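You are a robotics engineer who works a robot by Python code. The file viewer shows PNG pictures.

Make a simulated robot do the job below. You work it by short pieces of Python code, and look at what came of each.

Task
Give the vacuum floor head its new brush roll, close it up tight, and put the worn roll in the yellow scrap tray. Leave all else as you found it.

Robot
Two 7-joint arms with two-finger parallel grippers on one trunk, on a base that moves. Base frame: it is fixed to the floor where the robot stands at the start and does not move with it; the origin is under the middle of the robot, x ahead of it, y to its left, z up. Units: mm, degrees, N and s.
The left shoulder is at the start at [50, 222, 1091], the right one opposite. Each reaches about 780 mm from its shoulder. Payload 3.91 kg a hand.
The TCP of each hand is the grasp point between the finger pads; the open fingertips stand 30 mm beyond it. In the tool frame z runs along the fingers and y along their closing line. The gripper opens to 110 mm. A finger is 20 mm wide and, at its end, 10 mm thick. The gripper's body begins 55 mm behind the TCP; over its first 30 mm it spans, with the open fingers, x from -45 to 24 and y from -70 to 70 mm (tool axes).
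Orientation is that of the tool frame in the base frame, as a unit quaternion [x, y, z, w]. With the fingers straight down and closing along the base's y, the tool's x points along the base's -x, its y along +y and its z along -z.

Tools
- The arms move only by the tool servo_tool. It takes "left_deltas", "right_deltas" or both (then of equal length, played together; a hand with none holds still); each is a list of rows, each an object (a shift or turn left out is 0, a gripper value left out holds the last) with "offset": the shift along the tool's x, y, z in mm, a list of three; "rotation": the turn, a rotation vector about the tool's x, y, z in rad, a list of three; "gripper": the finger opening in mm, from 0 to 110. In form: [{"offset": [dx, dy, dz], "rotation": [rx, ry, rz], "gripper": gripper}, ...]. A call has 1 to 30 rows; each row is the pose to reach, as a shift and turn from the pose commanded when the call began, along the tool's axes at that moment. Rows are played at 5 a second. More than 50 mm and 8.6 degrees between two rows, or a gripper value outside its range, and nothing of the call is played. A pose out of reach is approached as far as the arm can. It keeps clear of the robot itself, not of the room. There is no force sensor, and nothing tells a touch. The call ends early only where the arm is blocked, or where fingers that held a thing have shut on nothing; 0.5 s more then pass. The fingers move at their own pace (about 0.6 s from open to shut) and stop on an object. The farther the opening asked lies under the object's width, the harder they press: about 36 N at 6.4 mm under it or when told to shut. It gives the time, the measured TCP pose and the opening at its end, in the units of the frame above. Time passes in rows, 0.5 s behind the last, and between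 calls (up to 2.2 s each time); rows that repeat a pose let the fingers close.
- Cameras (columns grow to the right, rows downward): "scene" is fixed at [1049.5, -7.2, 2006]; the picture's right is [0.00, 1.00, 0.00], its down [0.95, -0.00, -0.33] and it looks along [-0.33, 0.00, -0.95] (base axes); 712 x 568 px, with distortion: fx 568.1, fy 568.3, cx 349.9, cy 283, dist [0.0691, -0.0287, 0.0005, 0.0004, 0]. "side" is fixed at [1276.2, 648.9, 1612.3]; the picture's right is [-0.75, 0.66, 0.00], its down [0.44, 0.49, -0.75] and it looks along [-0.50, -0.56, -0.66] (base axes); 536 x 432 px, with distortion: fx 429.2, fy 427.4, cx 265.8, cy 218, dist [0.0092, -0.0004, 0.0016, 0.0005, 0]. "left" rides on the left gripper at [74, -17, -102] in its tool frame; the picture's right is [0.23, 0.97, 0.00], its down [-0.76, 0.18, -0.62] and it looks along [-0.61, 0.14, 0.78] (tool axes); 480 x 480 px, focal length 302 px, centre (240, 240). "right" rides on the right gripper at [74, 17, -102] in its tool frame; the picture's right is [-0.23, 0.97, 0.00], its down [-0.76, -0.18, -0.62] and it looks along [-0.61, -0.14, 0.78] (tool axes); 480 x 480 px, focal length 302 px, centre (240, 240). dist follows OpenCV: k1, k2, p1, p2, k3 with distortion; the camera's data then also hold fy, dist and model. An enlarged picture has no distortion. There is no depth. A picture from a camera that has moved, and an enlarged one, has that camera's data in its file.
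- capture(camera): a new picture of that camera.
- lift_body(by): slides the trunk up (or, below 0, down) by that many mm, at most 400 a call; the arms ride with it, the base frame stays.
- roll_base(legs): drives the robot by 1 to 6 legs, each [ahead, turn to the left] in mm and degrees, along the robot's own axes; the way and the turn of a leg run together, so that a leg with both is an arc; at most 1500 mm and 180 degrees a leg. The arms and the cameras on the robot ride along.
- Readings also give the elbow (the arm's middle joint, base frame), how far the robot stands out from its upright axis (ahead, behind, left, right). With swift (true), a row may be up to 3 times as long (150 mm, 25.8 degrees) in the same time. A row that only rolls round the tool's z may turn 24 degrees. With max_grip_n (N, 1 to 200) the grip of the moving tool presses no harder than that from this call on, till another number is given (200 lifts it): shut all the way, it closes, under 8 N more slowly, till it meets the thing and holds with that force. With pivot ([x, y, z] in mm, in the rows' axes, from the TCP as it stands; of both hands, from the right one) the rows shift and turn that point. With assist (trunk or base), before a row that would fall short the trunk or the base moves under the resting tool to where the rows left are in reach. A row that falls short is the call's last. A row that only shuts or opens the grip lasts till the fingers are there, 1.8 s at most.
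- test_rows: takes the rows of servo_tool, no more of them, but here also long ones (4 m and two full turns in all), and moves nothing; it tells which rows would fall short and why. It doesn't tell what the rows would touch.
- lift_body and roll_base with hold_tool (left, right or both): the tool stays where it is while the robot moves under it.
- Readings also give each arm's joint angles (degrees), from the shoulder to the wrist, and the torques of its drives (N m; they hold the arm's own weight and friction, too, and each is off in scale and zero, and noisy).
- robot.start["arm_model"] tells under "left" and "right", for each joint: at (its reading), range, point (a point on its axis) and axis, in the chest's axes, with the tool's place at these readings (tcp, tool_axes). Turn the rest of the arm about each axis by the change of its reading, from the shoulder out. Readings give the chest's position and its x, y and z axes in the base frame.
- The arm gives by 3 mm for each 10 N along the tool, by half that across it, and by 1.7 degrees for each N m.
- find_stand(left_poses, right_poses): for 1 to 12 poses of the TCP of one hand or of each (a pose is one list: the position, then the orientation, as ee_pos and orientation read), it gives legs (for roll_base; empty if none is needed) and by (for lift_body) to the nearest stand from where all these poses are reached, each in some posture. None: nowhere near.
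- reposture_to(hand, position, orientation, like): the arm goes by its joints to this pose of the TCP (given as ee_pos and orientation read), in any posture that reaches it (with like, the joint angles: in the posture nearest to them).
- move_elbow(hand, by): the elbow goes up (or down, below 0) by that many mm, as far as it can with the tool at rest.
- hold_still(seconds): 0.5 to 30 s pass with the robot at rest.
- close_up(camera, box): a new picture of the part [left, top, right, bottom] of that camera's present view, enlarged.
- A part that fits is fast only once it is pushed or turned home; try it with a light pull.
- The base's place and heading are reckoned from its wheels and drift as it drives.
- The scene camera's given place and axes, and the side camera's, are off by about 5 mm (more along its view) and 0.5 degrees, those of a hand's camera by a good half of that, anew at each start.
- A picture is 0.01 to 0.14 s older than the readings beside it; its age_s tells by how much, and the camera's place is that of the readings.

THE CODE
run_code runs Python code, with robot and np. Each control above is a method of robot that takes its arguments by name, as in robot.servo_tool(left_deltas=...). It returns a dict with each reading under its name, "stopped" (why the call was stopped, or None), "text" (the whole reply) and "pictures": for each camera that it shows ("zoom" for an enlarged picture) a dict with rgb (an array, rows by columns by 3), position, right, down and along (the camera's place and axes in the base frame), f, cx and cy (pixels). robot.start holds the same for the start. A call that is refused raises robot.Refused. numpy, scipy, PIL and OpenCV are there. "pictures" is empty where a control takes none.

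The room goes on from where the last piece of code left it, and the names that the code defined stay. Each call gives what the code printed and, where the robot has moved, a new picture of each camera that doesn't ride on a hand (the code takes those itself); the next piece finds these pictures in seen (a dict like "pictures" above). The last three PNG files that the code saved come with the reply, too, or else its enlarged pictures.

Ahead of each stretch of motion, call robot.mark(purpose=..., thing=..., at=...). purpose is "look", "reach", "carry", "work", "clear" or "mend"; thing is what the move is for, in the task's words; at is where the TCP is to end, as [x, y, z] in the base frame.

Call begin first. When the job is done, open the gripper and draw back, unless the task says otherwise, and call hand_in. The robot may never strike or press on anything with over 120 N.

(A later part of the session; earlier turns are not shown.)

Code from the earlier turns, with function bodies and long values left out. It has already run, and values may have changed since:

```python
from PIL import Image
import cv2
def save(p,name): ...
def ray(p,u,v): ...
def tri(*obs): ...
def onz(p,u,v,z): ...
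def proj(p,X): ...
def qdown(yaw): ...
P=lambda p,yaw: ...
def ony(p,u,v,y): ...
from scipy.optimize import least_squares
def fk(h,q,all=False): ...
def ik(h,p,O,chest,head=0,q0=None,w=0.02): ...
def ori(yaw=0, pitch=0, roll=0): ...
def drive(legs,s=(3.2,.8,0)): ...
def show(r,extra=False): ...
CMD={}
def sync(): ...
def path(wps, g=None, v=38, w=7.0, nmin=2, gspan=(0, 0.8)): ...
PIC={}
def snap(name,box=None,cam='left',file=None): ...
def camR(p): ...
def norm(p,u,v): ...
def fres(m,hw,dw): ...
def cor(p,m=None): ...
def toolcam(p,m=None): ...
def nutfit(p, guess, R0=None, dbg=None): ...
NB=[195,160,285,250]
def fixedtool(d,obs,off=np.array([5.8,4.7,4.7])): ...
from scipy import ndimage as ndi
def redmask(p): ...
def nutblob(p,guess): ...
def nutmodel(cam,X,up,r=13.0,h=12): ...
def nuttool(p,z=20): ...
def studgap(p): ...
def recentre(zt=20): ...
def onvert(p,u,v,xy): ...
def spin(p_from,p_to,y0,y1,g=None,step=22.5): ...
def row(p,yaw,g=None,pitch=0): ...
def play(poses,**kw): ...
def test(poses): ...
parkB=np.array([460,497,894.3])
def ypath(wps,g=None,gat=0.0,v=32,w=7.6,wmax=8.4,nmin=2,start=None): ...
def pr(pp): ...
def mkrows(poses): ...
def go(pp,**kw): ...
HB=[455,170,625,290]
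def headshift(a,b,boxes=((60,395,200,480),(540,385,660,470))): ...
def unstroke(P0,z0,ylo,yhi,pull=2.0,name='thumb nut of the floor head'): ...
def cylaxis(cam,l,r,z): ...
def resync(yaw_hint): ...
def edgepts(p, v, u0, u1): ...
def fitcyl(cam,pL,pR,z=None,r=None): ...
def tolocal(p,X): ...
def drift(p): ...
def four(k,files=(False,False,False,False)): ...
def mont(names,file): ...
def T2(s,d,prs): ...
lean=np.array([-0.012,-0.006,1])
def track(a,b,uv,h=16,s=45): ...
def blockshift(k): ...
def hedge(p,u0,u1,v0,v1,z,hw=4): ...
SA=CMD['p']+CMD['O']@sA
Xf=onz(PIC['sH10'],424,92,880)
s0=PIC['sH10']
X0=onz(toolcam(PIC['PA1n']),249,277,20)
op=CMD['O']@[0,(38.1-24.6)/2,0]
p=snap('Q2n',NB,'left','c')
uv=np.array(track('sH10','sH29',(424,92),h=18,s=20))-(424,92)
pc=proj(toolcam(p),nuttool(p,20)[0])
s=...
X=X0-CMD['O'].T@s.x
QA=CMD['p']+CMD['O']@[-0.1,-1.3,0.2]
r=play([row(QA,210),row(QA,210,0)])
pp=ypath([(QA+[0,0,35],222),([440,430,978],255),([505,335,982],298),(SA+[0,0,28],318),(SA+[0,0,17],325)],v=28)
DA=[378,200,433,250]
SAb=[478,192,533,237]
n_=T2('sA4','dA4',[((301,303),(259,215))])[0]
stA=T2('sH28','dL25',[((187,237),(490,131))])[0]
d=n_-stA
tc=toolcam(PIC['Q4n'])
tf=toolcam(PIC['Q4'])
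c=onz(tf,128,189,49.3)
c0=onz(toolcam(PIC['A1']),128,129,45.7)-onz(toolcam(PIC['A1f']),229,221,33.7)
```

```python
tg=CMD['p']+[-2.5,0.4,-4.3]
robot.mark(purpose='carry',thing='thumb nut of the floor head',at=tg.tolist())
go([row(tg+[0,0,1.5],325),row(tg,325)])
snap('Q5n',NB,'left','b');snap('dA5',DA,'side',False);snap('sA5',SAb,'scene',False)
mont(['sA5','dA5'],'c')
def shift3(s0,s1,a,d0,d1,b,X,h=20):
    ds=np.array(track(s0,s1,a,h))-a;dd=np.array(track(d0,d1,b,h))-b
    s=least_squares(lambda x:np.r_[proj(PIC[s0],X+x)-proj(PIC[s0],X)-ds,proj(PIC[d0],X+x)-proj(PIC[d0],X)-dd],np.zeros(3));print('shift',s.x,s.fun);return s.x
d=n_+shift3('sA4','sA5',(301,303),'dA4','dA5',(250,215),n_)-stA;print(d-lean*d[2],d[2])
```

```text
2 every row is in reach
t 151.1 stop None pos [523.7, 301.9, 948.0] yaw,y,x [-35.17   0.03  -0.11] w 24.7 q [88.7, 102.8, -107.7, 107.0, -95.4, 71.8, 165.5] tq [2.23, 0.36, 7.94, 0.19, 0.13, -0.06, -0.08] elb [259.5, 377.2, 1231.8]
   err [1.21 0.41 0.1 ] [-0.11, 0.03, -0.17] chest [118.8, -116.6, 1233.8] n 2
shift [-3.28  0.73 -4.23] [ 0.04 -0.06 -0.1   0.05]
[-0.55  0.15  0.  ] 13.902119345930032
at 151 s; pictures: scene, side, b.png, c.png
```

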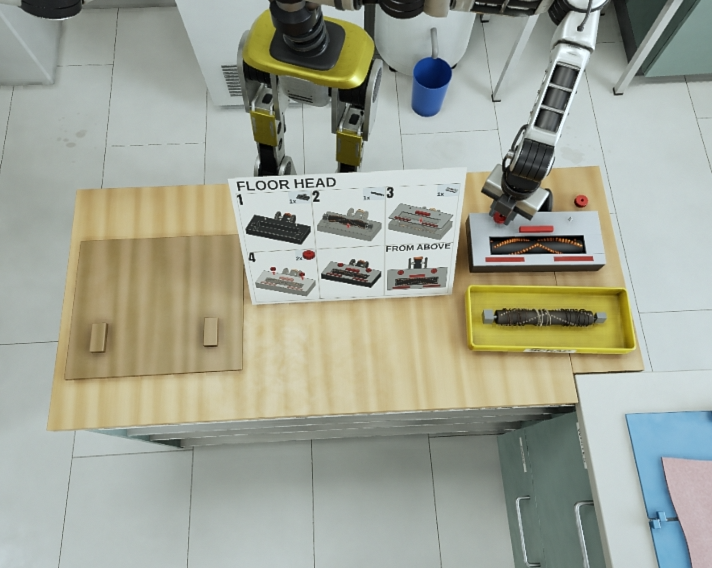

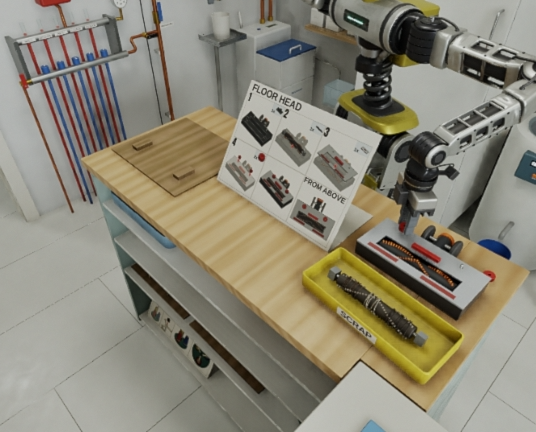

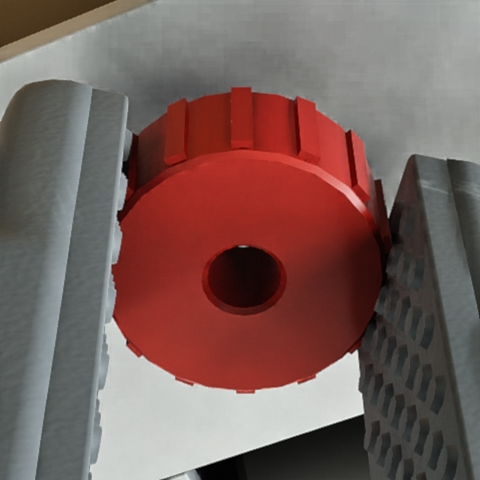

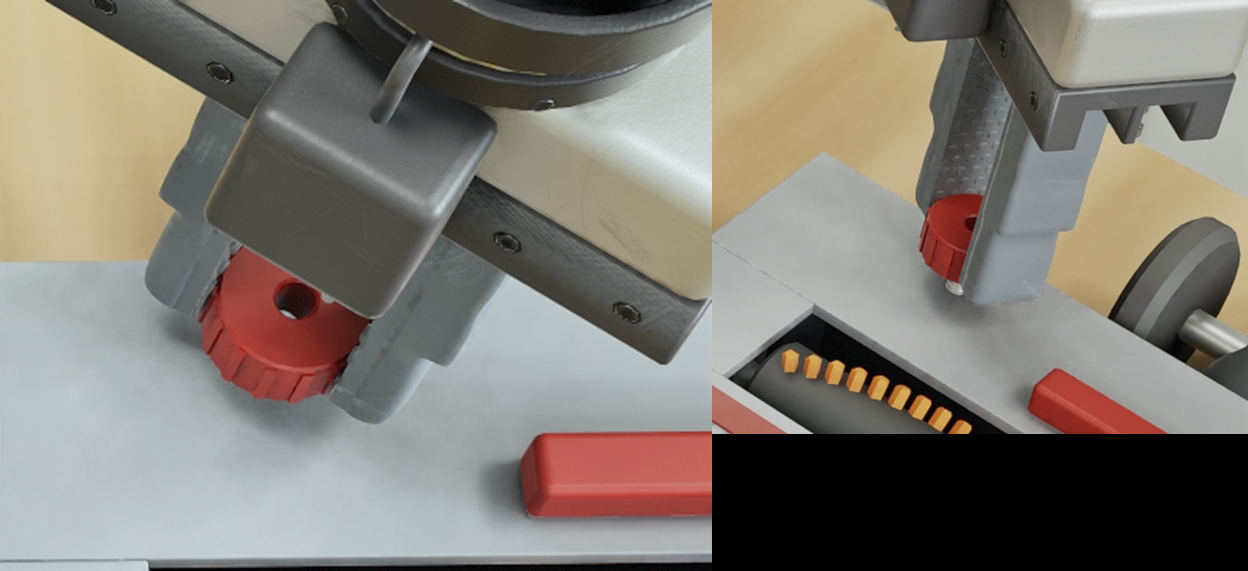

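```python
PA=CMD['p']+[0.4,-0.1,0];PA[2]=935.8
robot.mark(purpose='carry',thing='thumb nut of the floor head',at=(PA+[0,0,2.2]).tolist())
go([row(PA+[0,0,z],325) for z in (10,7,4,2.2)])
snap('Q6n',NB,'left','b');snap('dA6',DA,'side',False);snap('sA6',SAb,'scene',False)
mont(['sA6','dA6'],'c')
d=n_+shift3('sA4','sA6',(301,303),'dA4','dA6',(250,215),n_)-stA;print(d-lean*d[2],d[2])
```

```text
4 every row is in reach
t 152.1 stop None pos [524.6, 302.2, 939.4] yaw,y,x [-35.17  -0.11  -0.03] w 24.7 q [87.9, 102.1, -108.6, 106.3, -95.6, 69.9, 165.6] tq [1.03, -0.27, 5.89, 0.27, 0.35, -0.08, -0.08] elb [263.6, 378.2, 1227.3]
   err [1.71 0.81 1.4 ] [-0.03, -0.11, -0.17] chest [118.4, -116.9, 1234.0] n 4
shift [-16.05  -1.99 -19.38] [-4.71  7.25 12.94 -6.07]
[-13.5   -2.66   0.  ] -1.2450067607726396
at 152 s; pictures: scene, side, b.png, c.png
```

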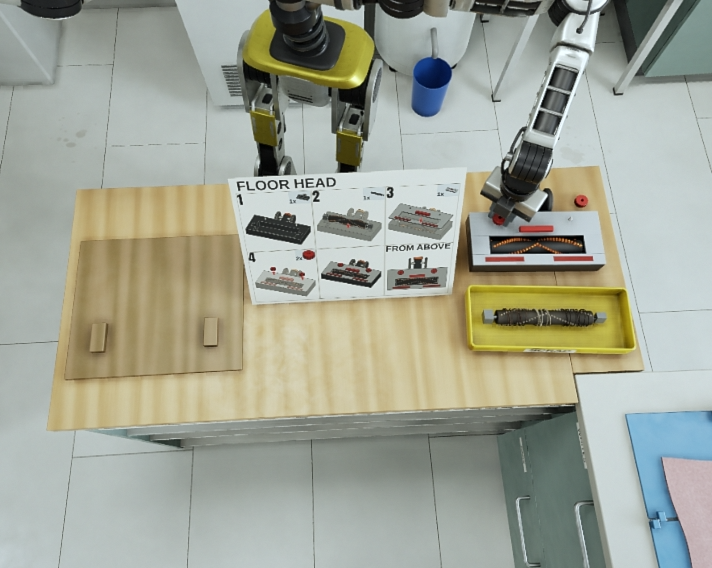

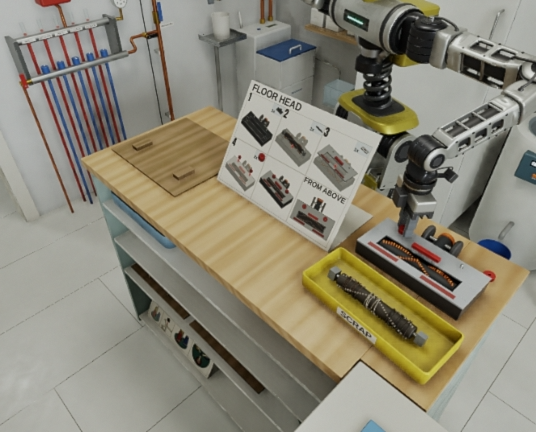

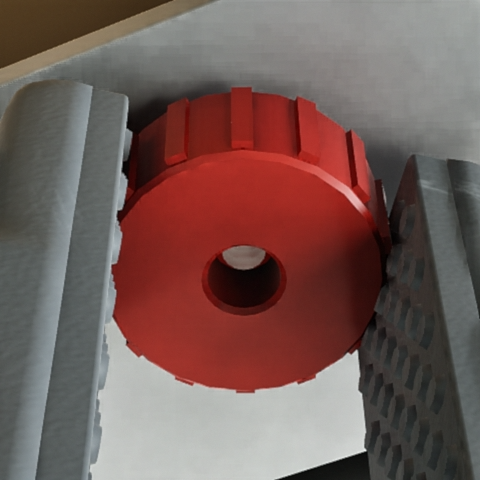

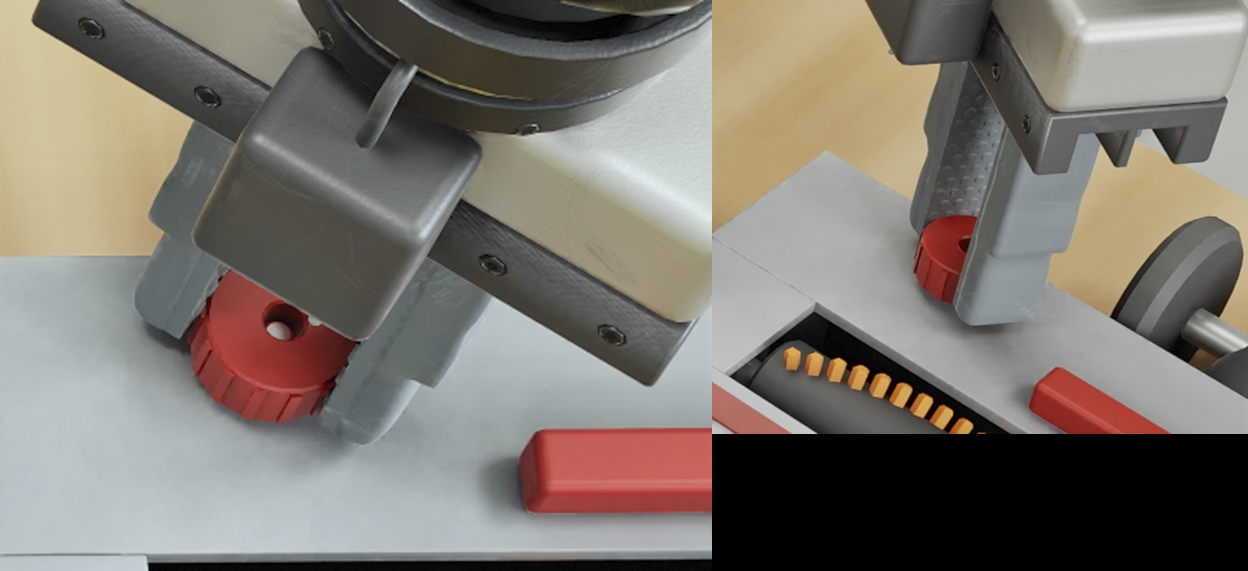

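```python
nm='thumb nut of the floor head'
h0=snap('sH30',HB,'scene',False)
robot.mark(purpose='work',thing=nm,at=(PA+[0,0,1.6]).tolist())
play(spin(PA+[0,0,2.2],PA+[0.3,-0.1,1.6],325,-7));PA+=[0.3,-0.1,0]
snap('Q7n',NB,'left',False);print(headshift(h0,snap('tmp',HB,'scene','c')))
def bores(names,file='b'):
    ims=[cv2.resize(PIC[n]['rgb'][215:335,190:310],None,fx=3,fy=3,interpolation=cv2.INTER_CUBIC) for n in names];mont(ims,file)
def gap(n):
    # px between the stud tip's lower edge and the top face's lower edge, along the picture's column through the stud
    p=PIC[n];im=p['rgb'].astype(float);g=im[215:330,200:295,1]/np.maximum(im[215:330,200:295,0],1);m=(g>0.6)&(im[215:330,200:295,1]>45)
    m=ndi.binary_opening(m,iterations=2)
    if not m.any():return None
    l,k=ndi.label(m);i=1+np.argmax(ndi.sum(m,l,range(1,k+1)));ys,xs=np.nonzero(l==i);u=int(round(xs.mean()))+200;v=ys.max()+215
    def edge(ch,v,hw,u):
        d=np.abs(np.diff(im[v-hw:v+hw+1,u-3:u+4,ch].mean(1)));k=np.argmax(d);sl=slice(max(k-2,0),k+3);return v-hw+.5+(np.arange(2*hw)[sl]@d[sl])/d[sl].sum()
    e=edge(1,v,5,u-2)
    low=np.median([edge(1,388,16,u-3+du)+du*du/(2*165) for du in range(-56,57,8)])
    return round(low-e,1)
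print([(n,gap(n)) for n in ('B3n','B4n','B5n','B6n','B7n','A2n','A3n','A4n','A5n','Q6n','Q7n')])
bores(['A2n','Q6n','Q7n'])
```

```text
t 155.7 stop None pos [523.1, 300.8, 939.0] yaw,y,x [-7.22  0.01 -0.23] w 24.7 q [82.8, 102.0, -104.7, 106.5, -94.8, 68.6, -166.2] tq [2.3, 0.7, 7.77, 0.36, 0.03, -0.44, -0.1] elb [267.8, 380.3, 1234.5]
   err [-0.09 -0.49  1.6 ] [-0.23, 0.01, -0.22] chest [118.4, -116.7, 1234.0] n 16
[(-1, -2, 0.99), (0, 0, 0.99)]
[('B3n', np.float64(103.4)), ('B4n', np.float64(104.2)), ('B5n', np.float64(109.5)), ('B6n', np.float64(114.9)), ('B7n', np.float64(121.4)), ('A2n', np.float64(104.2)), ('A3n', np.float64(110.0)), ('A4n', np.float64(115.1)), ('A5n', np.float64(121.5)), ('Q6n', np.float64(120.9)), ('Q7n', np.float64(115.7))]
at 156 s; pictures: scene, side, c.png, b.png
```

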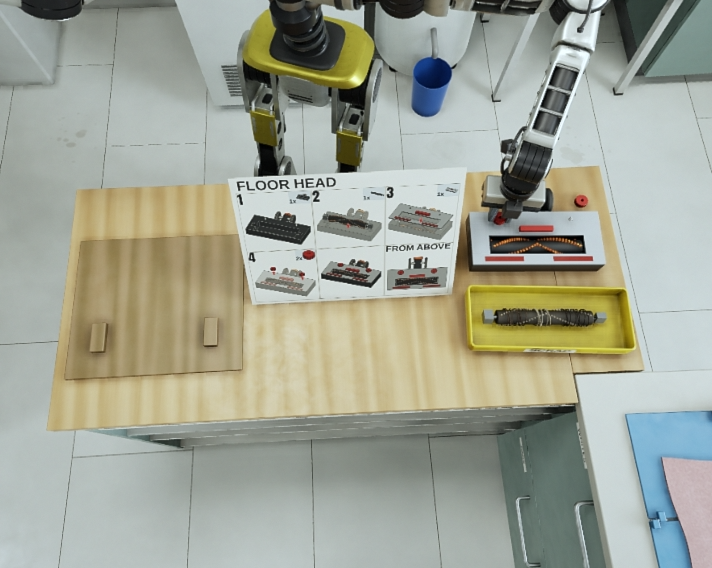

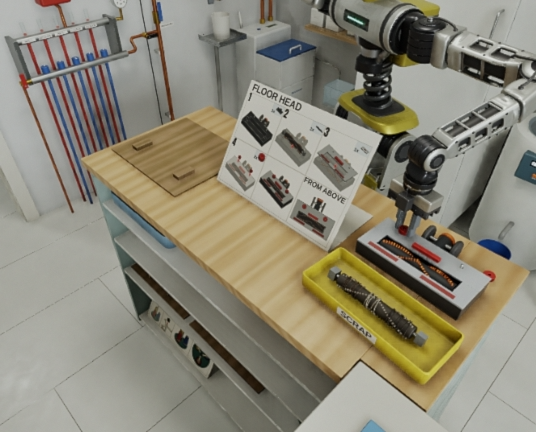

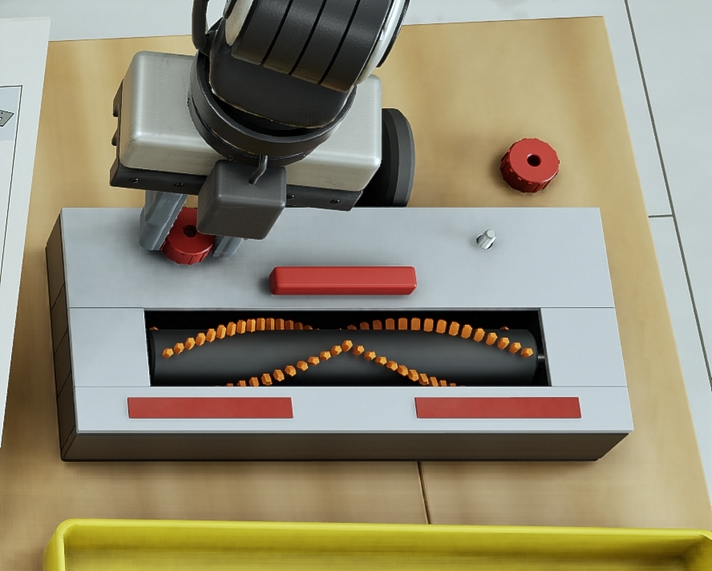

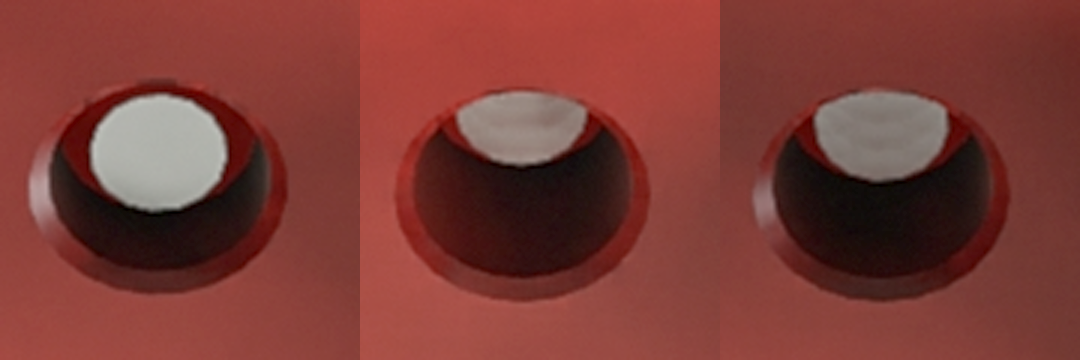

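```python
def onstroke(P0,z0,yfrom,yhi,ylo,name,grip=None,press=0.3):
    a=P0+[0,0,z0];dz=min((yhi-ylo)/360,z0)
    robot.mark(purpose='work',thing=name,at=a.tolist())
    play([row(a,yfrom,36)]+spin(a,a,yfrom,yhi))
    d=recentre();print('   gap open',gap('tmp'));P0+=d;a=a+d;b=a-[0,0,dz+press]
    robot.mark(purpose='work',thing=name,at=b.tolist())
    kw={} if grip is None else dict(max_grip_n=grip)
    return play(([row(a,yhi),row(a,yhi,0)] if np.linalg.norm(d)>.5 else [row(a,yhi,0),row(a,yhi)])+spin(a,b,yhi,ylo),**kw)
PA[2]=935.2
onstroke(PA,2.0,-7,325,-7,nm)
snap('Q8n',NB,'left','a');print(gap('Q8n'),headshift(h0,snap('tmp',HB,'scene','c')));bores(['A2n','A3n','Q8n'])
```

```text
t 159.9 stop None pos [524.7, 301.9, 936.7] yaw,y,x [-35.02  -0.18   0.18] w 35.7 q [84.5, 101.8, -106.0, 106.5, -95.5, 69.2, 166.3] tq [2.15, 0.43, 8.35, 0.35, 0.03, -0.09, -0.06] elb [262.0, 380.6, 1230.1]
   err [ 1.51  0.61 -0.5 ] [0.18, -0.18, -0.02] chest [118.0, -116.5, 1231.3] n 17
   nut in tool [-0.79 -0.14 20.  ] 1.01
   gap open 117.6
t 164.0 stop None pos [525.0, 301.4, 935.5] yaw,y,x [-6.77  0.01 -0.11] w 23.8 q [79.4, 101.3, -101.9, 106.1, -94.2, 68.0, -165.8] tq [2.43, 0.96, 8.21, 0.34, 0.17, 0.07, -0.06] elb [268.6, 380.2, 1236.1]
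   err [ 1.4   0.64 -0.48] [-0.11, 0.01, 0.23] chest [118.1, -116.3, 1231.0] n 18
112.3 [(-1, -1, 0.99), (-1, 1, 0.99)]
at 164 s; pictures: scene, side, a.png, c.png, b.png
```

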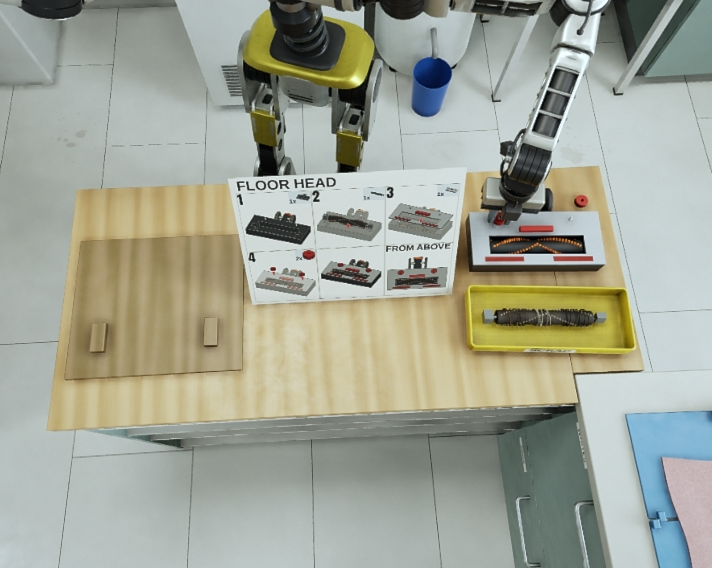

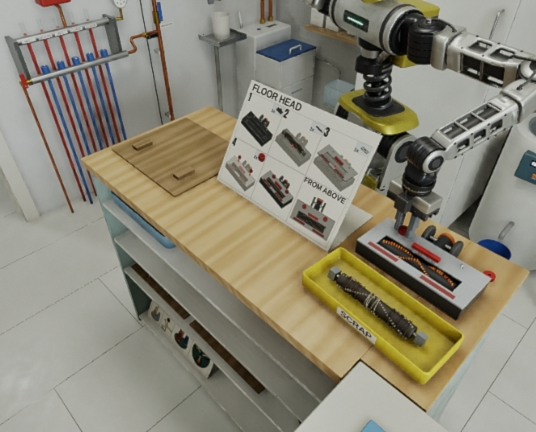

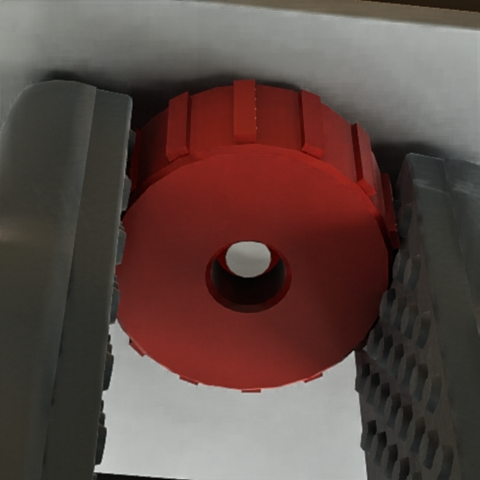

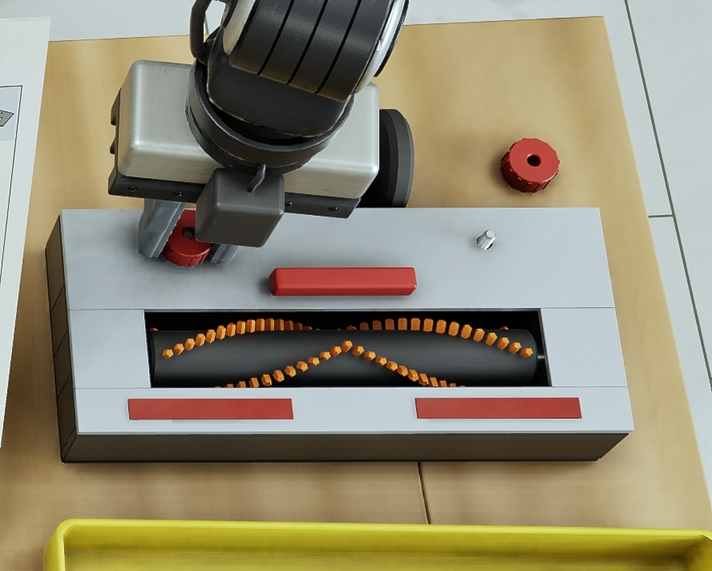

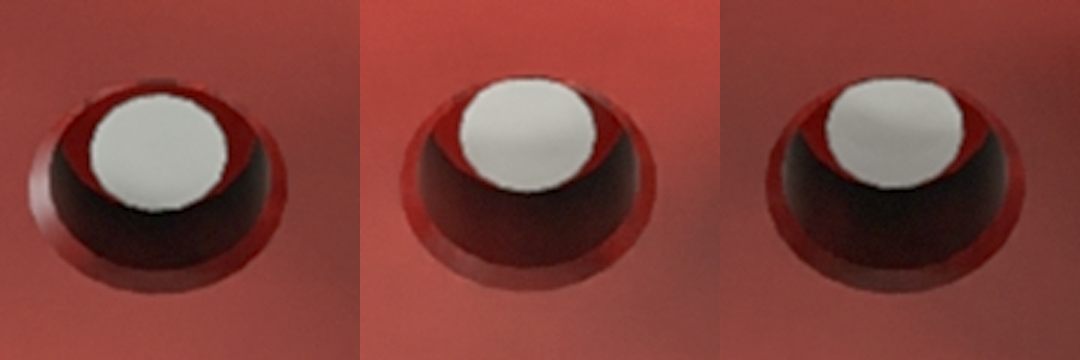

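```python
PA[2]=936.0
onstroke(PA,1.15,-7,325,-7,nm)
snap('Q9n',NB,'left','a');print(gap('Q9n'),headshift(h0,snap('tmp',HB,'scene','c')));bores(['A2n','A3n','Q9n'])
```

```text
t 167.9 stop None pos [523.6, 300.4, 936.3] yaw,y,x [-34.69   0.11   0.03] w 36.0 q [84.2, 101.9, -105.7, 106.6, -95.2, 69.2, 166.5] tq [2.43, 0.47, 8.12, 0.55, -0.05, 0.05, 0.04] elb [264.3, 381.6, 1233.2]
   err [ 0.   -0.36 -0.85] [0.03, 0.11, 0.31] chest [118.2, -116.3, 1231.4] n 17
   nut in tool [-0.57  0.74 20.  ] 1.002
   gap open 111.0
t 172.1 stop None pos [523.9, 301.6, 935.5] yaw,y,x [-7.22 -0.12  0.11] w 23.8 q [82.0, 101.4, -104.4, 106.1, -94.9, 68.2, -166.1] tq [2.14, 1.09, 7.72, 0.65, 0.0, -0.29, -0.1] elb [268.5, 378.7, 1235.3]
   err [-0.44  0.51 -0.43] [0.11, -0.12, -0.22] chest [118.1, -116.1, 1234.2] n 18
106.2 [(0, -2, 0.99), (0, 1, 0.99)]
at 172 s; pictures: scene, side, a.png, c.png, b.png
```

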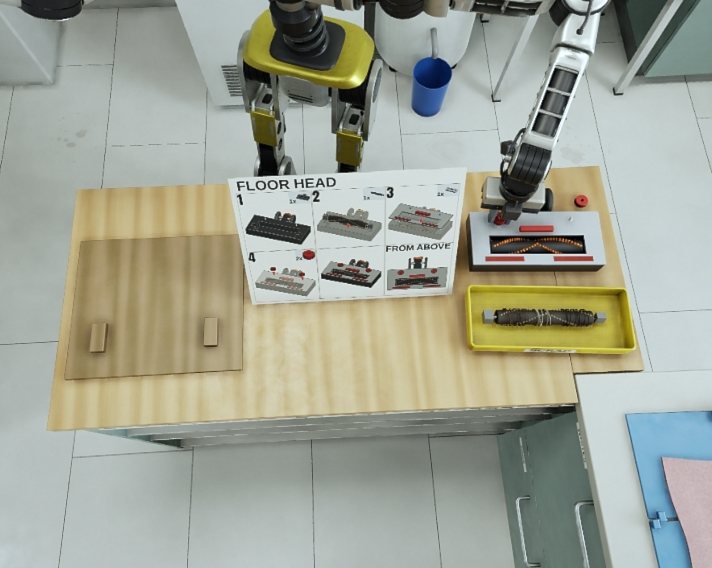

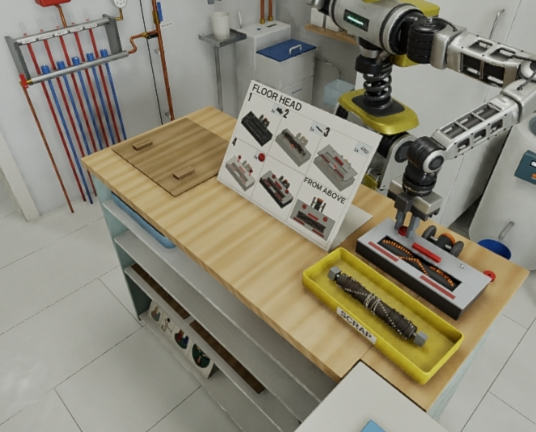

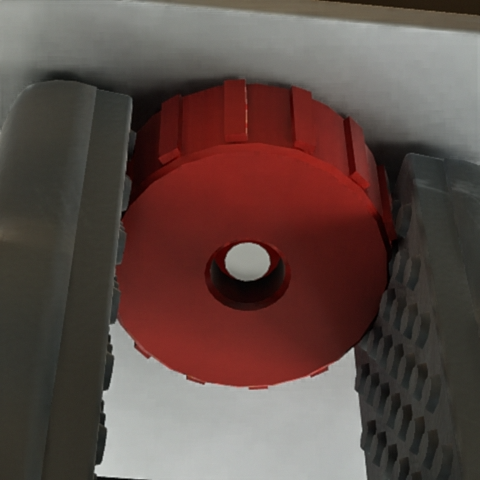

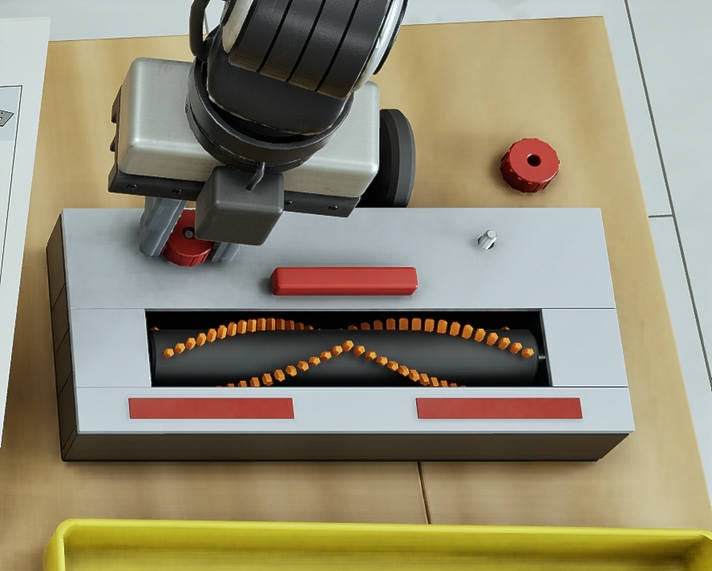

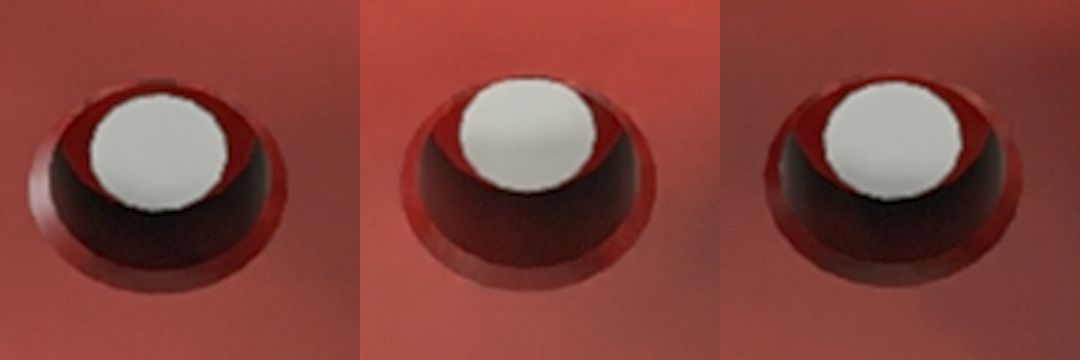

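```python
a=PA+[0,0,0.25]
robot.mark(purpose='work',thing=nm,at=a.tolist())
play([row(a,-7,36)]+spin(a,a,-7,325))
d=recentre();PA+=d;a=a+d;snap('Q10o',NB,'left',False);h1=snap('sH31',HB,'scene',False)
b=a-[0,0,3.5]
robot.mark(purpose='work',thing=nm,at=b.tolist())
play([row(a,325),row(a,325,0)]+spin(a,a-[0,0,.3],325,256)+[row(a-[0,0,1.5],248),row(a-[0,0,2.8],241),row(b,236)])
snap('Q10n',NB,'left',False);print(gap('Q10n'),headshift(h1,snap('tmp',HB,'scene','c')));bores(['A2n','Q9n','Q10n']);mont(['Q10o','Q10n'],'a')
```

```text
t 176.2 stop None pos [525.0, 301.0, 936.6] yaw,y,x [-34.66  -0.25   0.04] w 35.8 q [85.6, 101.7, -107.1, 106.3, -95.6, 69.0, 166.6] tq [2.3, 0.4, 7.99, 0.29, 0.19, 0.02, 0.02] elb [265.3, 376.1, 1229.7]
   err [ 0.66 -0.09  0.35] [0.04, -0.25, 0.34] chest [118.2, -116.0, 1233.9] n 17
   nut in tool [ 1.35 -0.08 20.  ] 0.998
t 178.5 stop None pos [523.6, 301.1, 935.9] yaw,y,x [-123.69    0.     -0.  ] w 24.6 q [81.0, 101.6, -103.1, 106.2, -94.5, 68.4, 77.2] tq [1.91, 0.13, 6.95, 0.49, -0.45, -0.54, -0.3] elb [270.5, 378.2, 1233.6]
   err [ 0.56 -0.74  3.15] [0.0, 0.0, 0.31] chest [117.1, -116.5, 1231.3] n 9
106.7 [(1, -1, 0.99), (1, 1, 0.98)]
at 179 s; pictures: scene, side, c.png, b.png, a.png
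```

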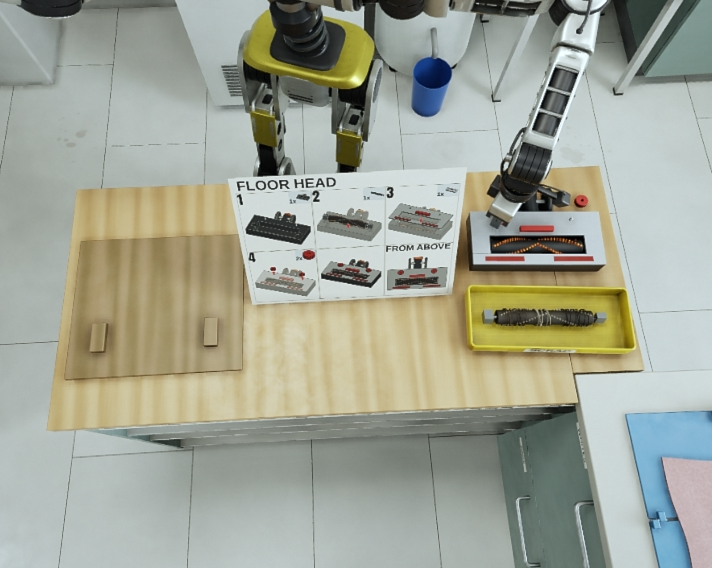

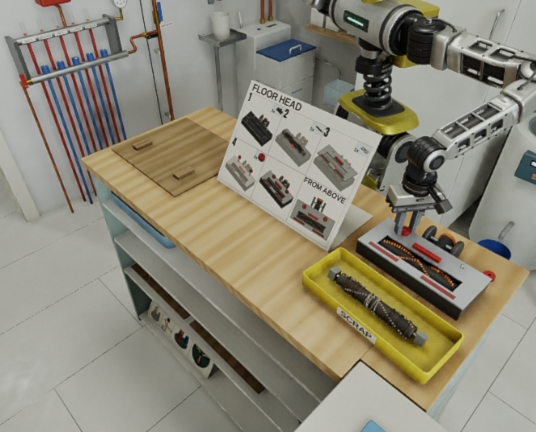

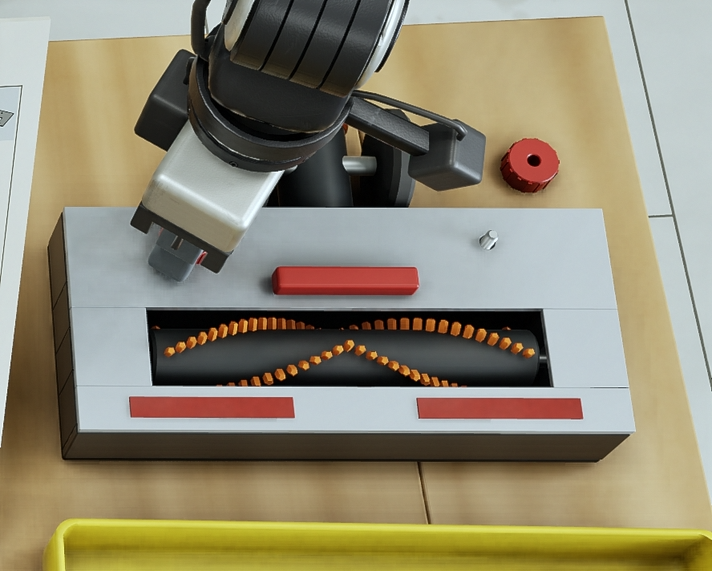

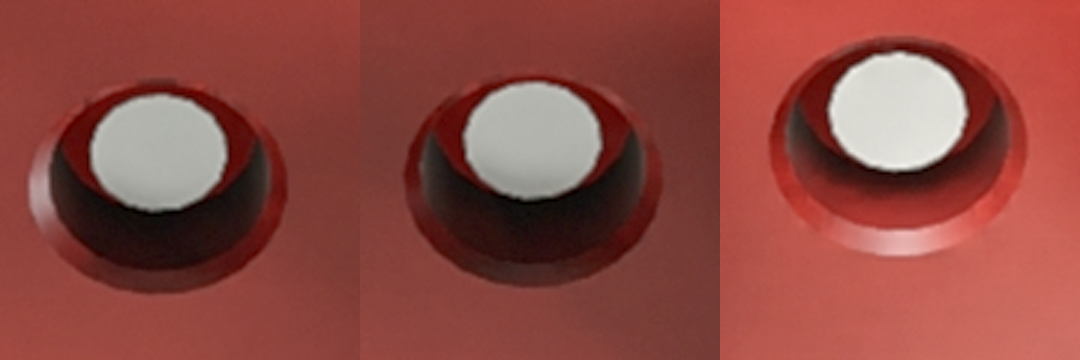

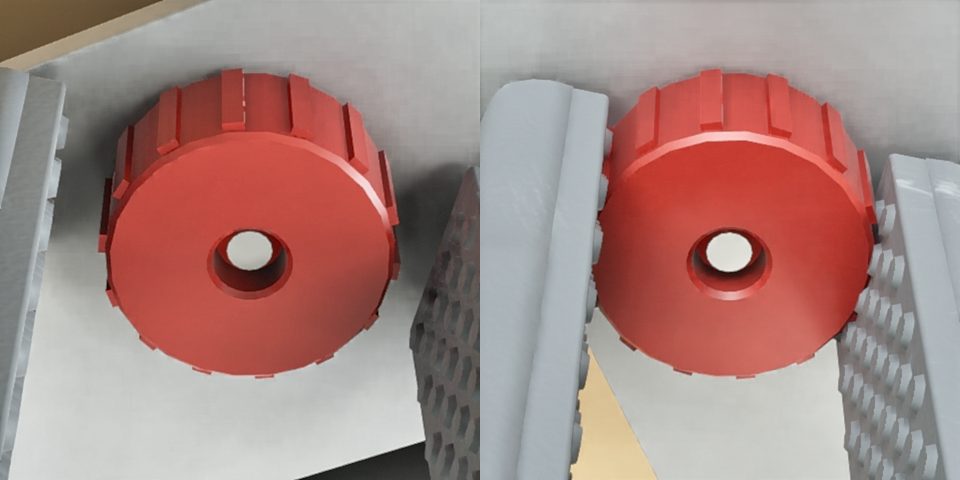

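```python
b=a-[0,0,5.0]
robot.mark(purpose='work',thing=nm,at=b.tolist())
play([row(b+[0,0,.3],234),row(b,232),row(b,230)])
snap('Q11n',NB,'left',False);print(headshift(h1,snap('tmp',HB,'scene','c')));bores(['A2n','Q10n','Q11n']);mont(['Q10n','Q11n'],'a')
```

```text
t 179.5 stop None pos [523.6, 301.4, 935.4] yaw,y,x [-130.1    -0.31    0.14] w 24.2 q [80.4, 101.7, -102.8, 106.3, -94.7, 67.9, 70.9] tq [0.74, 0.99, 4.49, 0.47, -0.14, -0.49, -0.22] elb [266.7, 378.2, 1235.1]
   err [ 0.56 -0.44  4.15] [0.15, -0.31, -0.1] chest [117.0, -116.6, 1231.3] n 3
[(1, -1, 0.99), (1, 1, 0.98)]
at 179 s; pictures: scene, side, c.png, b.png, a.png
```

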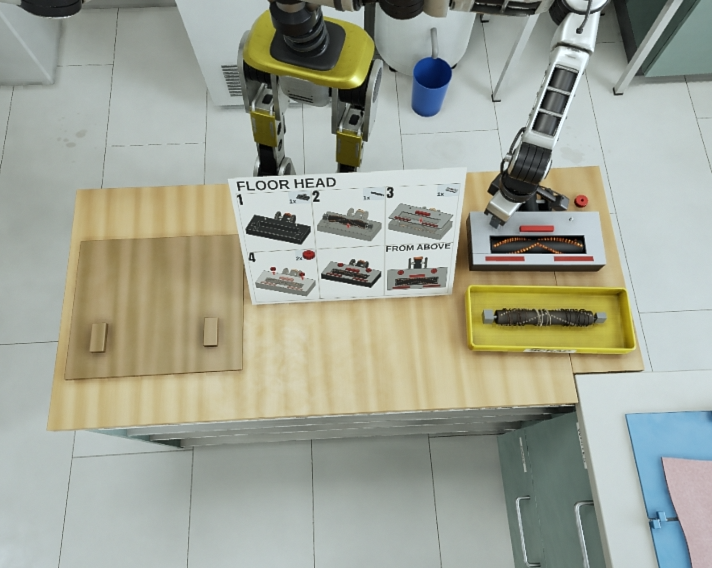

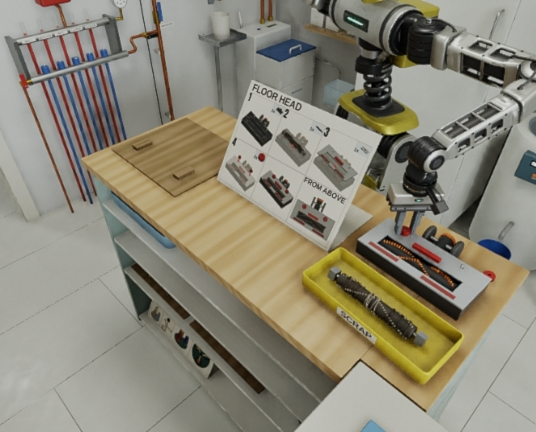

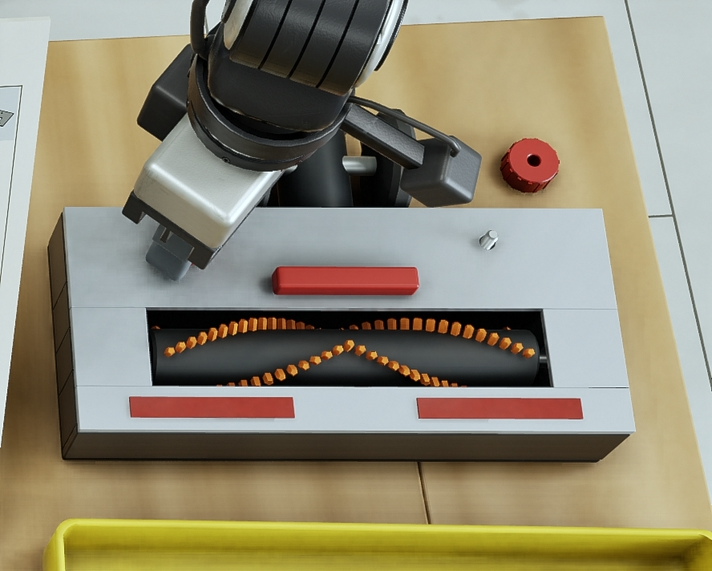

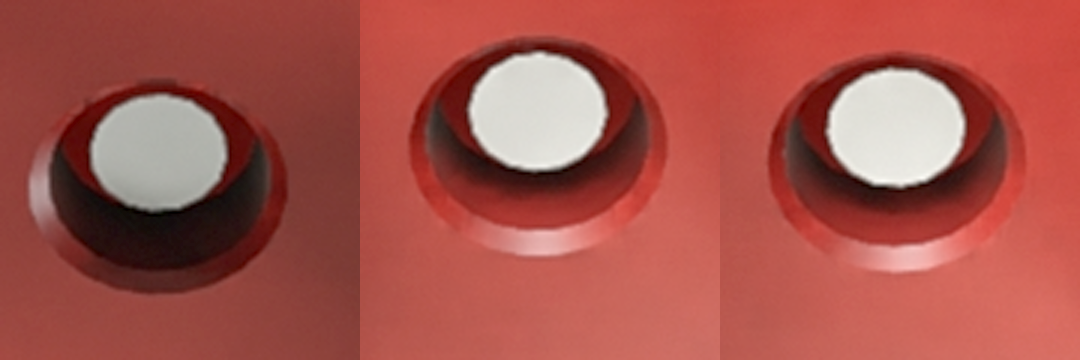

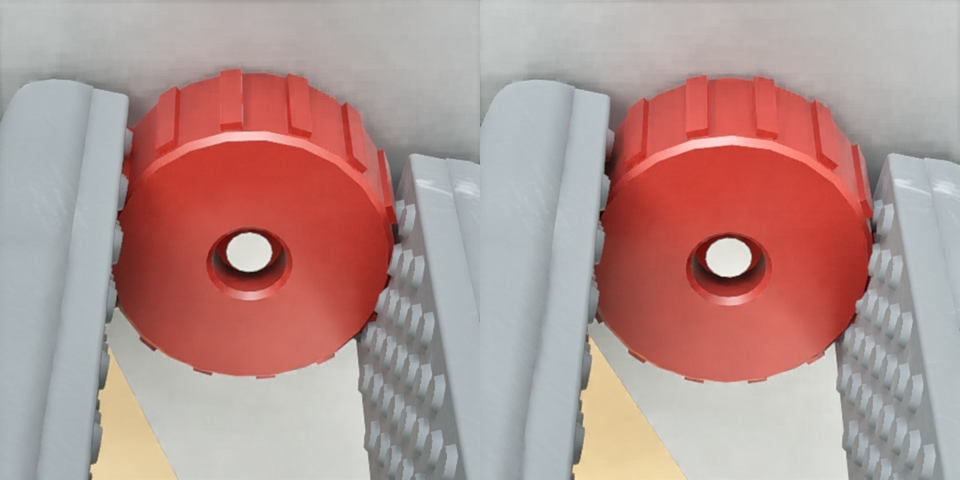

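```python
def ringfit(p,r,X0,chan,arcs=((0,360),),hw=5,sign=None,fixz=True):
    tc=toolcam(p);im=ndi.gaussian_filter(chan,0.8);X=np.array(X0,float)
    for it in range(3):
        c=proj(tc,X);P=[]
        for a0,a1 in arcs:
            for a in np.radians(np.arange(a0,a1,4.)):
                q=proj(tc,X+r*np.array([np.cos(a),np.sin(a),0]));n=(q-c)/np.linalg.norm(q-c);t=np.arange(-hw,hw+.01,.25)
                v=ndi.map_coordinates(im,[q[1]+t*n[1],q[0]+t*n[0]],order=1);d=np.gradient(v);d=np.abs(d) if sign is None else sign*d
                d=ndi.gaussian_filter1d(d,2);P.append(onz(tc,*(q+t[np.argmax(d)]*n),X[2])[:2])
        P=np.array(P);s=least_squares(lambda x:np.linalg.norm(P-x[:2],axis=1)-x[2],[X[0],X[1],r],loss='cauchy',f_scale=.04);X[:2]=s.x[:2]
    return X,s.x[2]
def depth(n,uv):
    p=PIC[n];tc=toolcam(p);im=p['rgb'].astype(float)
    B,rb=ringfit(p,3.75,onz(tc,*uv,20),np.log(im[...,0]+10),hw=2.5)
    S,rs=ringfit(p,2.1,B+[0,0,2],im[...,1],sign=-1,hw=7)
    o=tc['position'];d=S-o;t=(B[0]-o[0])/d[0];return n,round(float((o+t*d)[2]-20),2),round(rb,2),round(rs,2)
for n,uv in (('B3n',(248,286)),('B4n',(246,281)),('A2n',(243,277)),('A3n',(246,276)),('B5n',(246,281)),('Q8n',(249,277)),('Q9n',(248,275)),('Q10o',(250,264)),('Q10n',(250,264)),('Q11n',(249,269))):print(depth(n,uv))
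```

```text
('B3n', 2.13, np.float64(3.72), np.float64(2.05))
('B4n', 2.16, np.float64(3.72), np.float64(2.05))
('A2n', 1.94, np.float64(3.82), np.float64(2.04))
('A3n', 2.96, np.float64(3.75), np.float64(2.01))
('B5n', 2.95, np.float64(3.76), np.float64(2.02))
('Q8n', 3.21, np.float64(3.79), np.float64(2.02))
('Q9n', 2.41, np.float64(3.71), np.float64(2.04))
('Q10o', 2.38, np.float64(3.72), np.float64(2.03))
('Q10n', 2.02, np.float64(3.81), np.float64(2.04))
('Q11n', 2.09, np.float64(3.79), np.float64(2.05))
at 179 s; pictures: none, as the robot has not moved
```

```python
nm='second thumb nut of the floor head'
QB=parkB+[2.3,0.2,-0.7];a0=PA.copy()
robot.mark(purpose='reach',thing=nm,at=(QB+[0,0,15]).tolist())
pp=[row(a0,230),row(a0,230,38)]+ypath([(a0+[0,0,20],232),([512,345,980],248),([478,455,975],278),(QB+[0,0,40],292),(QB+[0,0,15],295)],v=30,start=(a0,230,0))
pr(pp);go(pp)
SQ=[555,178,615,226];DQ=[460,240,520,295]
p=snap('R1f',[160,120,330,290],'left','c');snap('dR1',DQ,'side',False);snap('sR1',SQ,'scene',False);mont(['sR1','dR1'],'b');print(nuttool(p,35));snap('sH32',HB,'scene','a')
```

```text
[523.  301.8 936. ] 230 0 None
[523.  301.8 936. ] 230 0 38
[523.  301.8 945.7] 231 0 None
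[522.6 303.6 960.9] 233 0 None
[517.7 323.4 974.8] 241 0 None
[511.  348.5 980. ] 249 0 None
[503.6 374.4 979.6] 257 0 None
[494.8 403.2 978.7] 264 0 None
[485.8 431.6 977.1] 271 0 None
[477.4 456.6 974.7] 278 0 None
[467.9 482.5 959. ] 286 0 None
[462.3 497.2 934.4] 292 0 None
[462.3 497.2 917.6] 294 0 None
[462.3 497.2 908.6] 295 0 None
14 every row is in reach
t 183.5 stop None pos [462.6, 495.2, 906.7] yaw,y,x [-64.84  -0.25  -0.03] w 38.4 q [92.7, 109.0, -119.2, 73.1, -82.5, 64.0, 93.4] tq [-0.04, -0.12, 7.75, -0.28, -0.03, -0.15, 0.03] elb [228.8, 381.1, 1220.0]
   err [ 0.3 -2.  -1.9] [-0.03, -0.25, 0.16] chest [119.0, -116.5, 1234.1] n 14
(array([ 1.56, -0.51, 35.  ]), np.float64(0.9951383803561681))
at 184 s; pictures: scene, side, c.png, b.png, a.png
```

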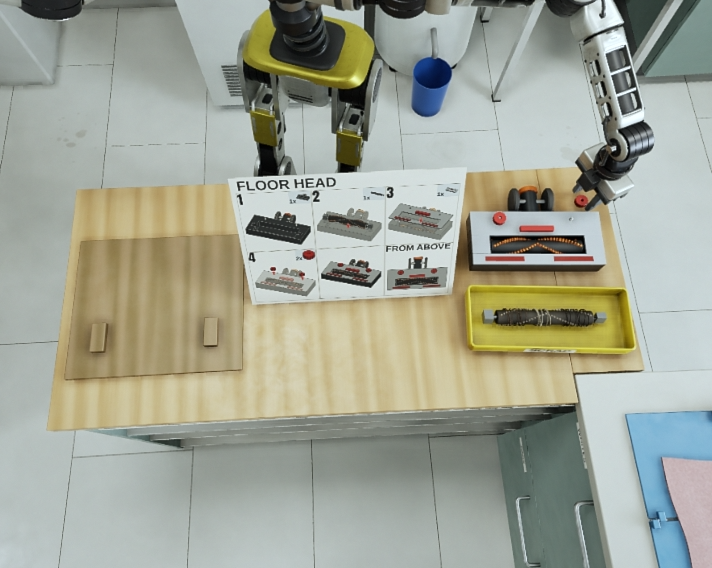

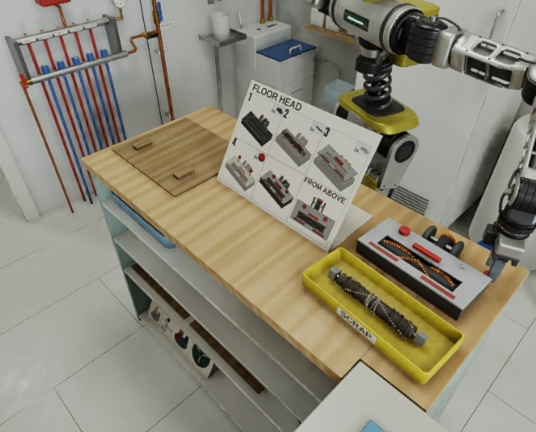

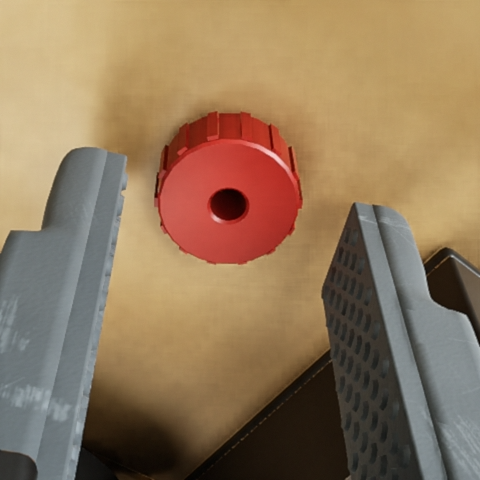

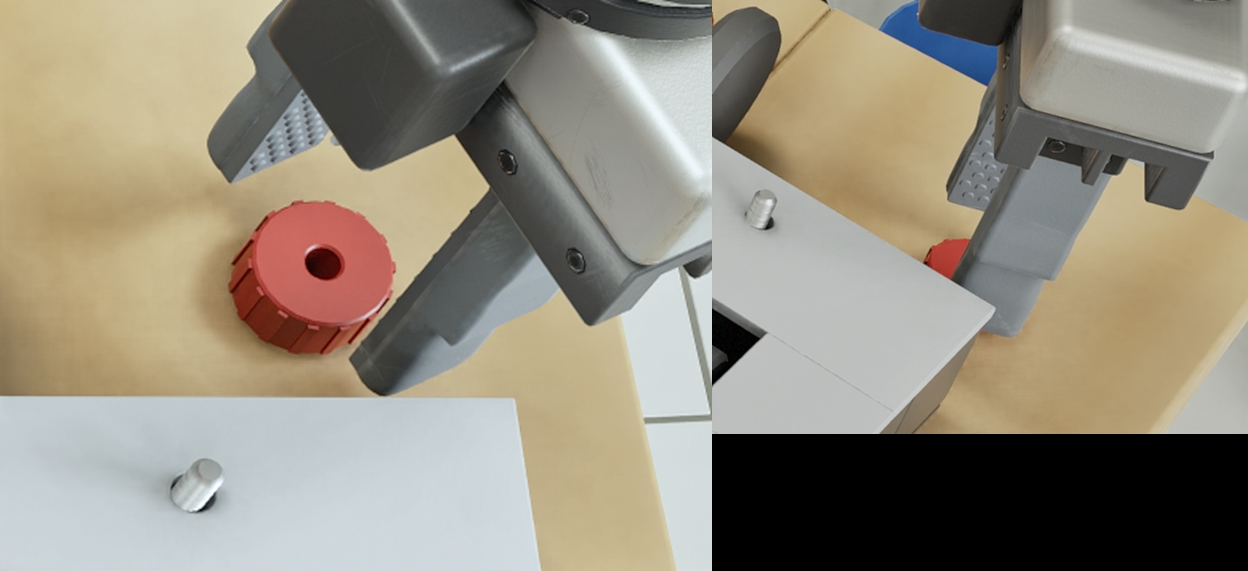

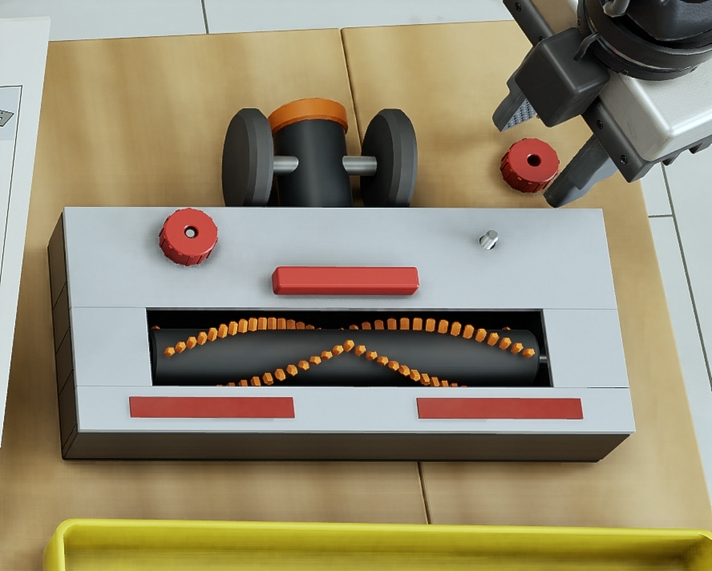

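```python
w=38.4+1.5
dt=fixedtool(PIC['sR1'],[((-9.75,-w/2,30),(231,183)),((-9.75,w/2,30),(349,358))])
X,res=tri((toolcam(PIC['R1f']),228.5,206),(dt,324,261));print(X,res)
stB=T2('sR1','dR1',[((208,469),(53,193))])[0]
assert abs(X[2]-35)<2.5
QB=CMD['p']+CMD['O']@(X-[0,0,20.2])+[-0.5,-0.7,0];print(QB)
robot.mark(purpose='reach',thing=nm,at=QB.tolist())
go([row(QB+[0,0,z],295) for z in (9.5,3.5,0)])
p=snap('R2n',NB,'left','c');snap('sR2',SQ,'scene','b');print(nuttool(p,20))
```

```text
shift [[15.028419536978163, 9.768695956585816], [14.66022373522128, 9.127290436751423]]
[ 0.87 -0.48 36.19] [0.1, 0.1]
[[533.3  456.7  919.74   0.3 ]]
[461.   497.09 892.61]
3 every row is in reach
t 184.4 stop None pos [462.3, 497.2, 891.2] yaw,y,x [-64.84  -0.25  -0.03] w 38.4 q [92.9, 107.5, -123.2, 71.5, -80.3, 60.8, 92.5] tq [0.85, -0.78, 6.94, -0.8, 0.12, -0.06, -0.09] elb [235.1, 382.0, 1220.5]
   err [ 1.3   0.11 -1.41] [-0.03, -0.25, 0.16] chest [119.0, -116.4, 1234.1] n 3
(array([ 0.49,  0.45, 20.  ]), np.float64(1.0029586160545936))
at 184 s; pictures: scene, side, c.png, b.png
```

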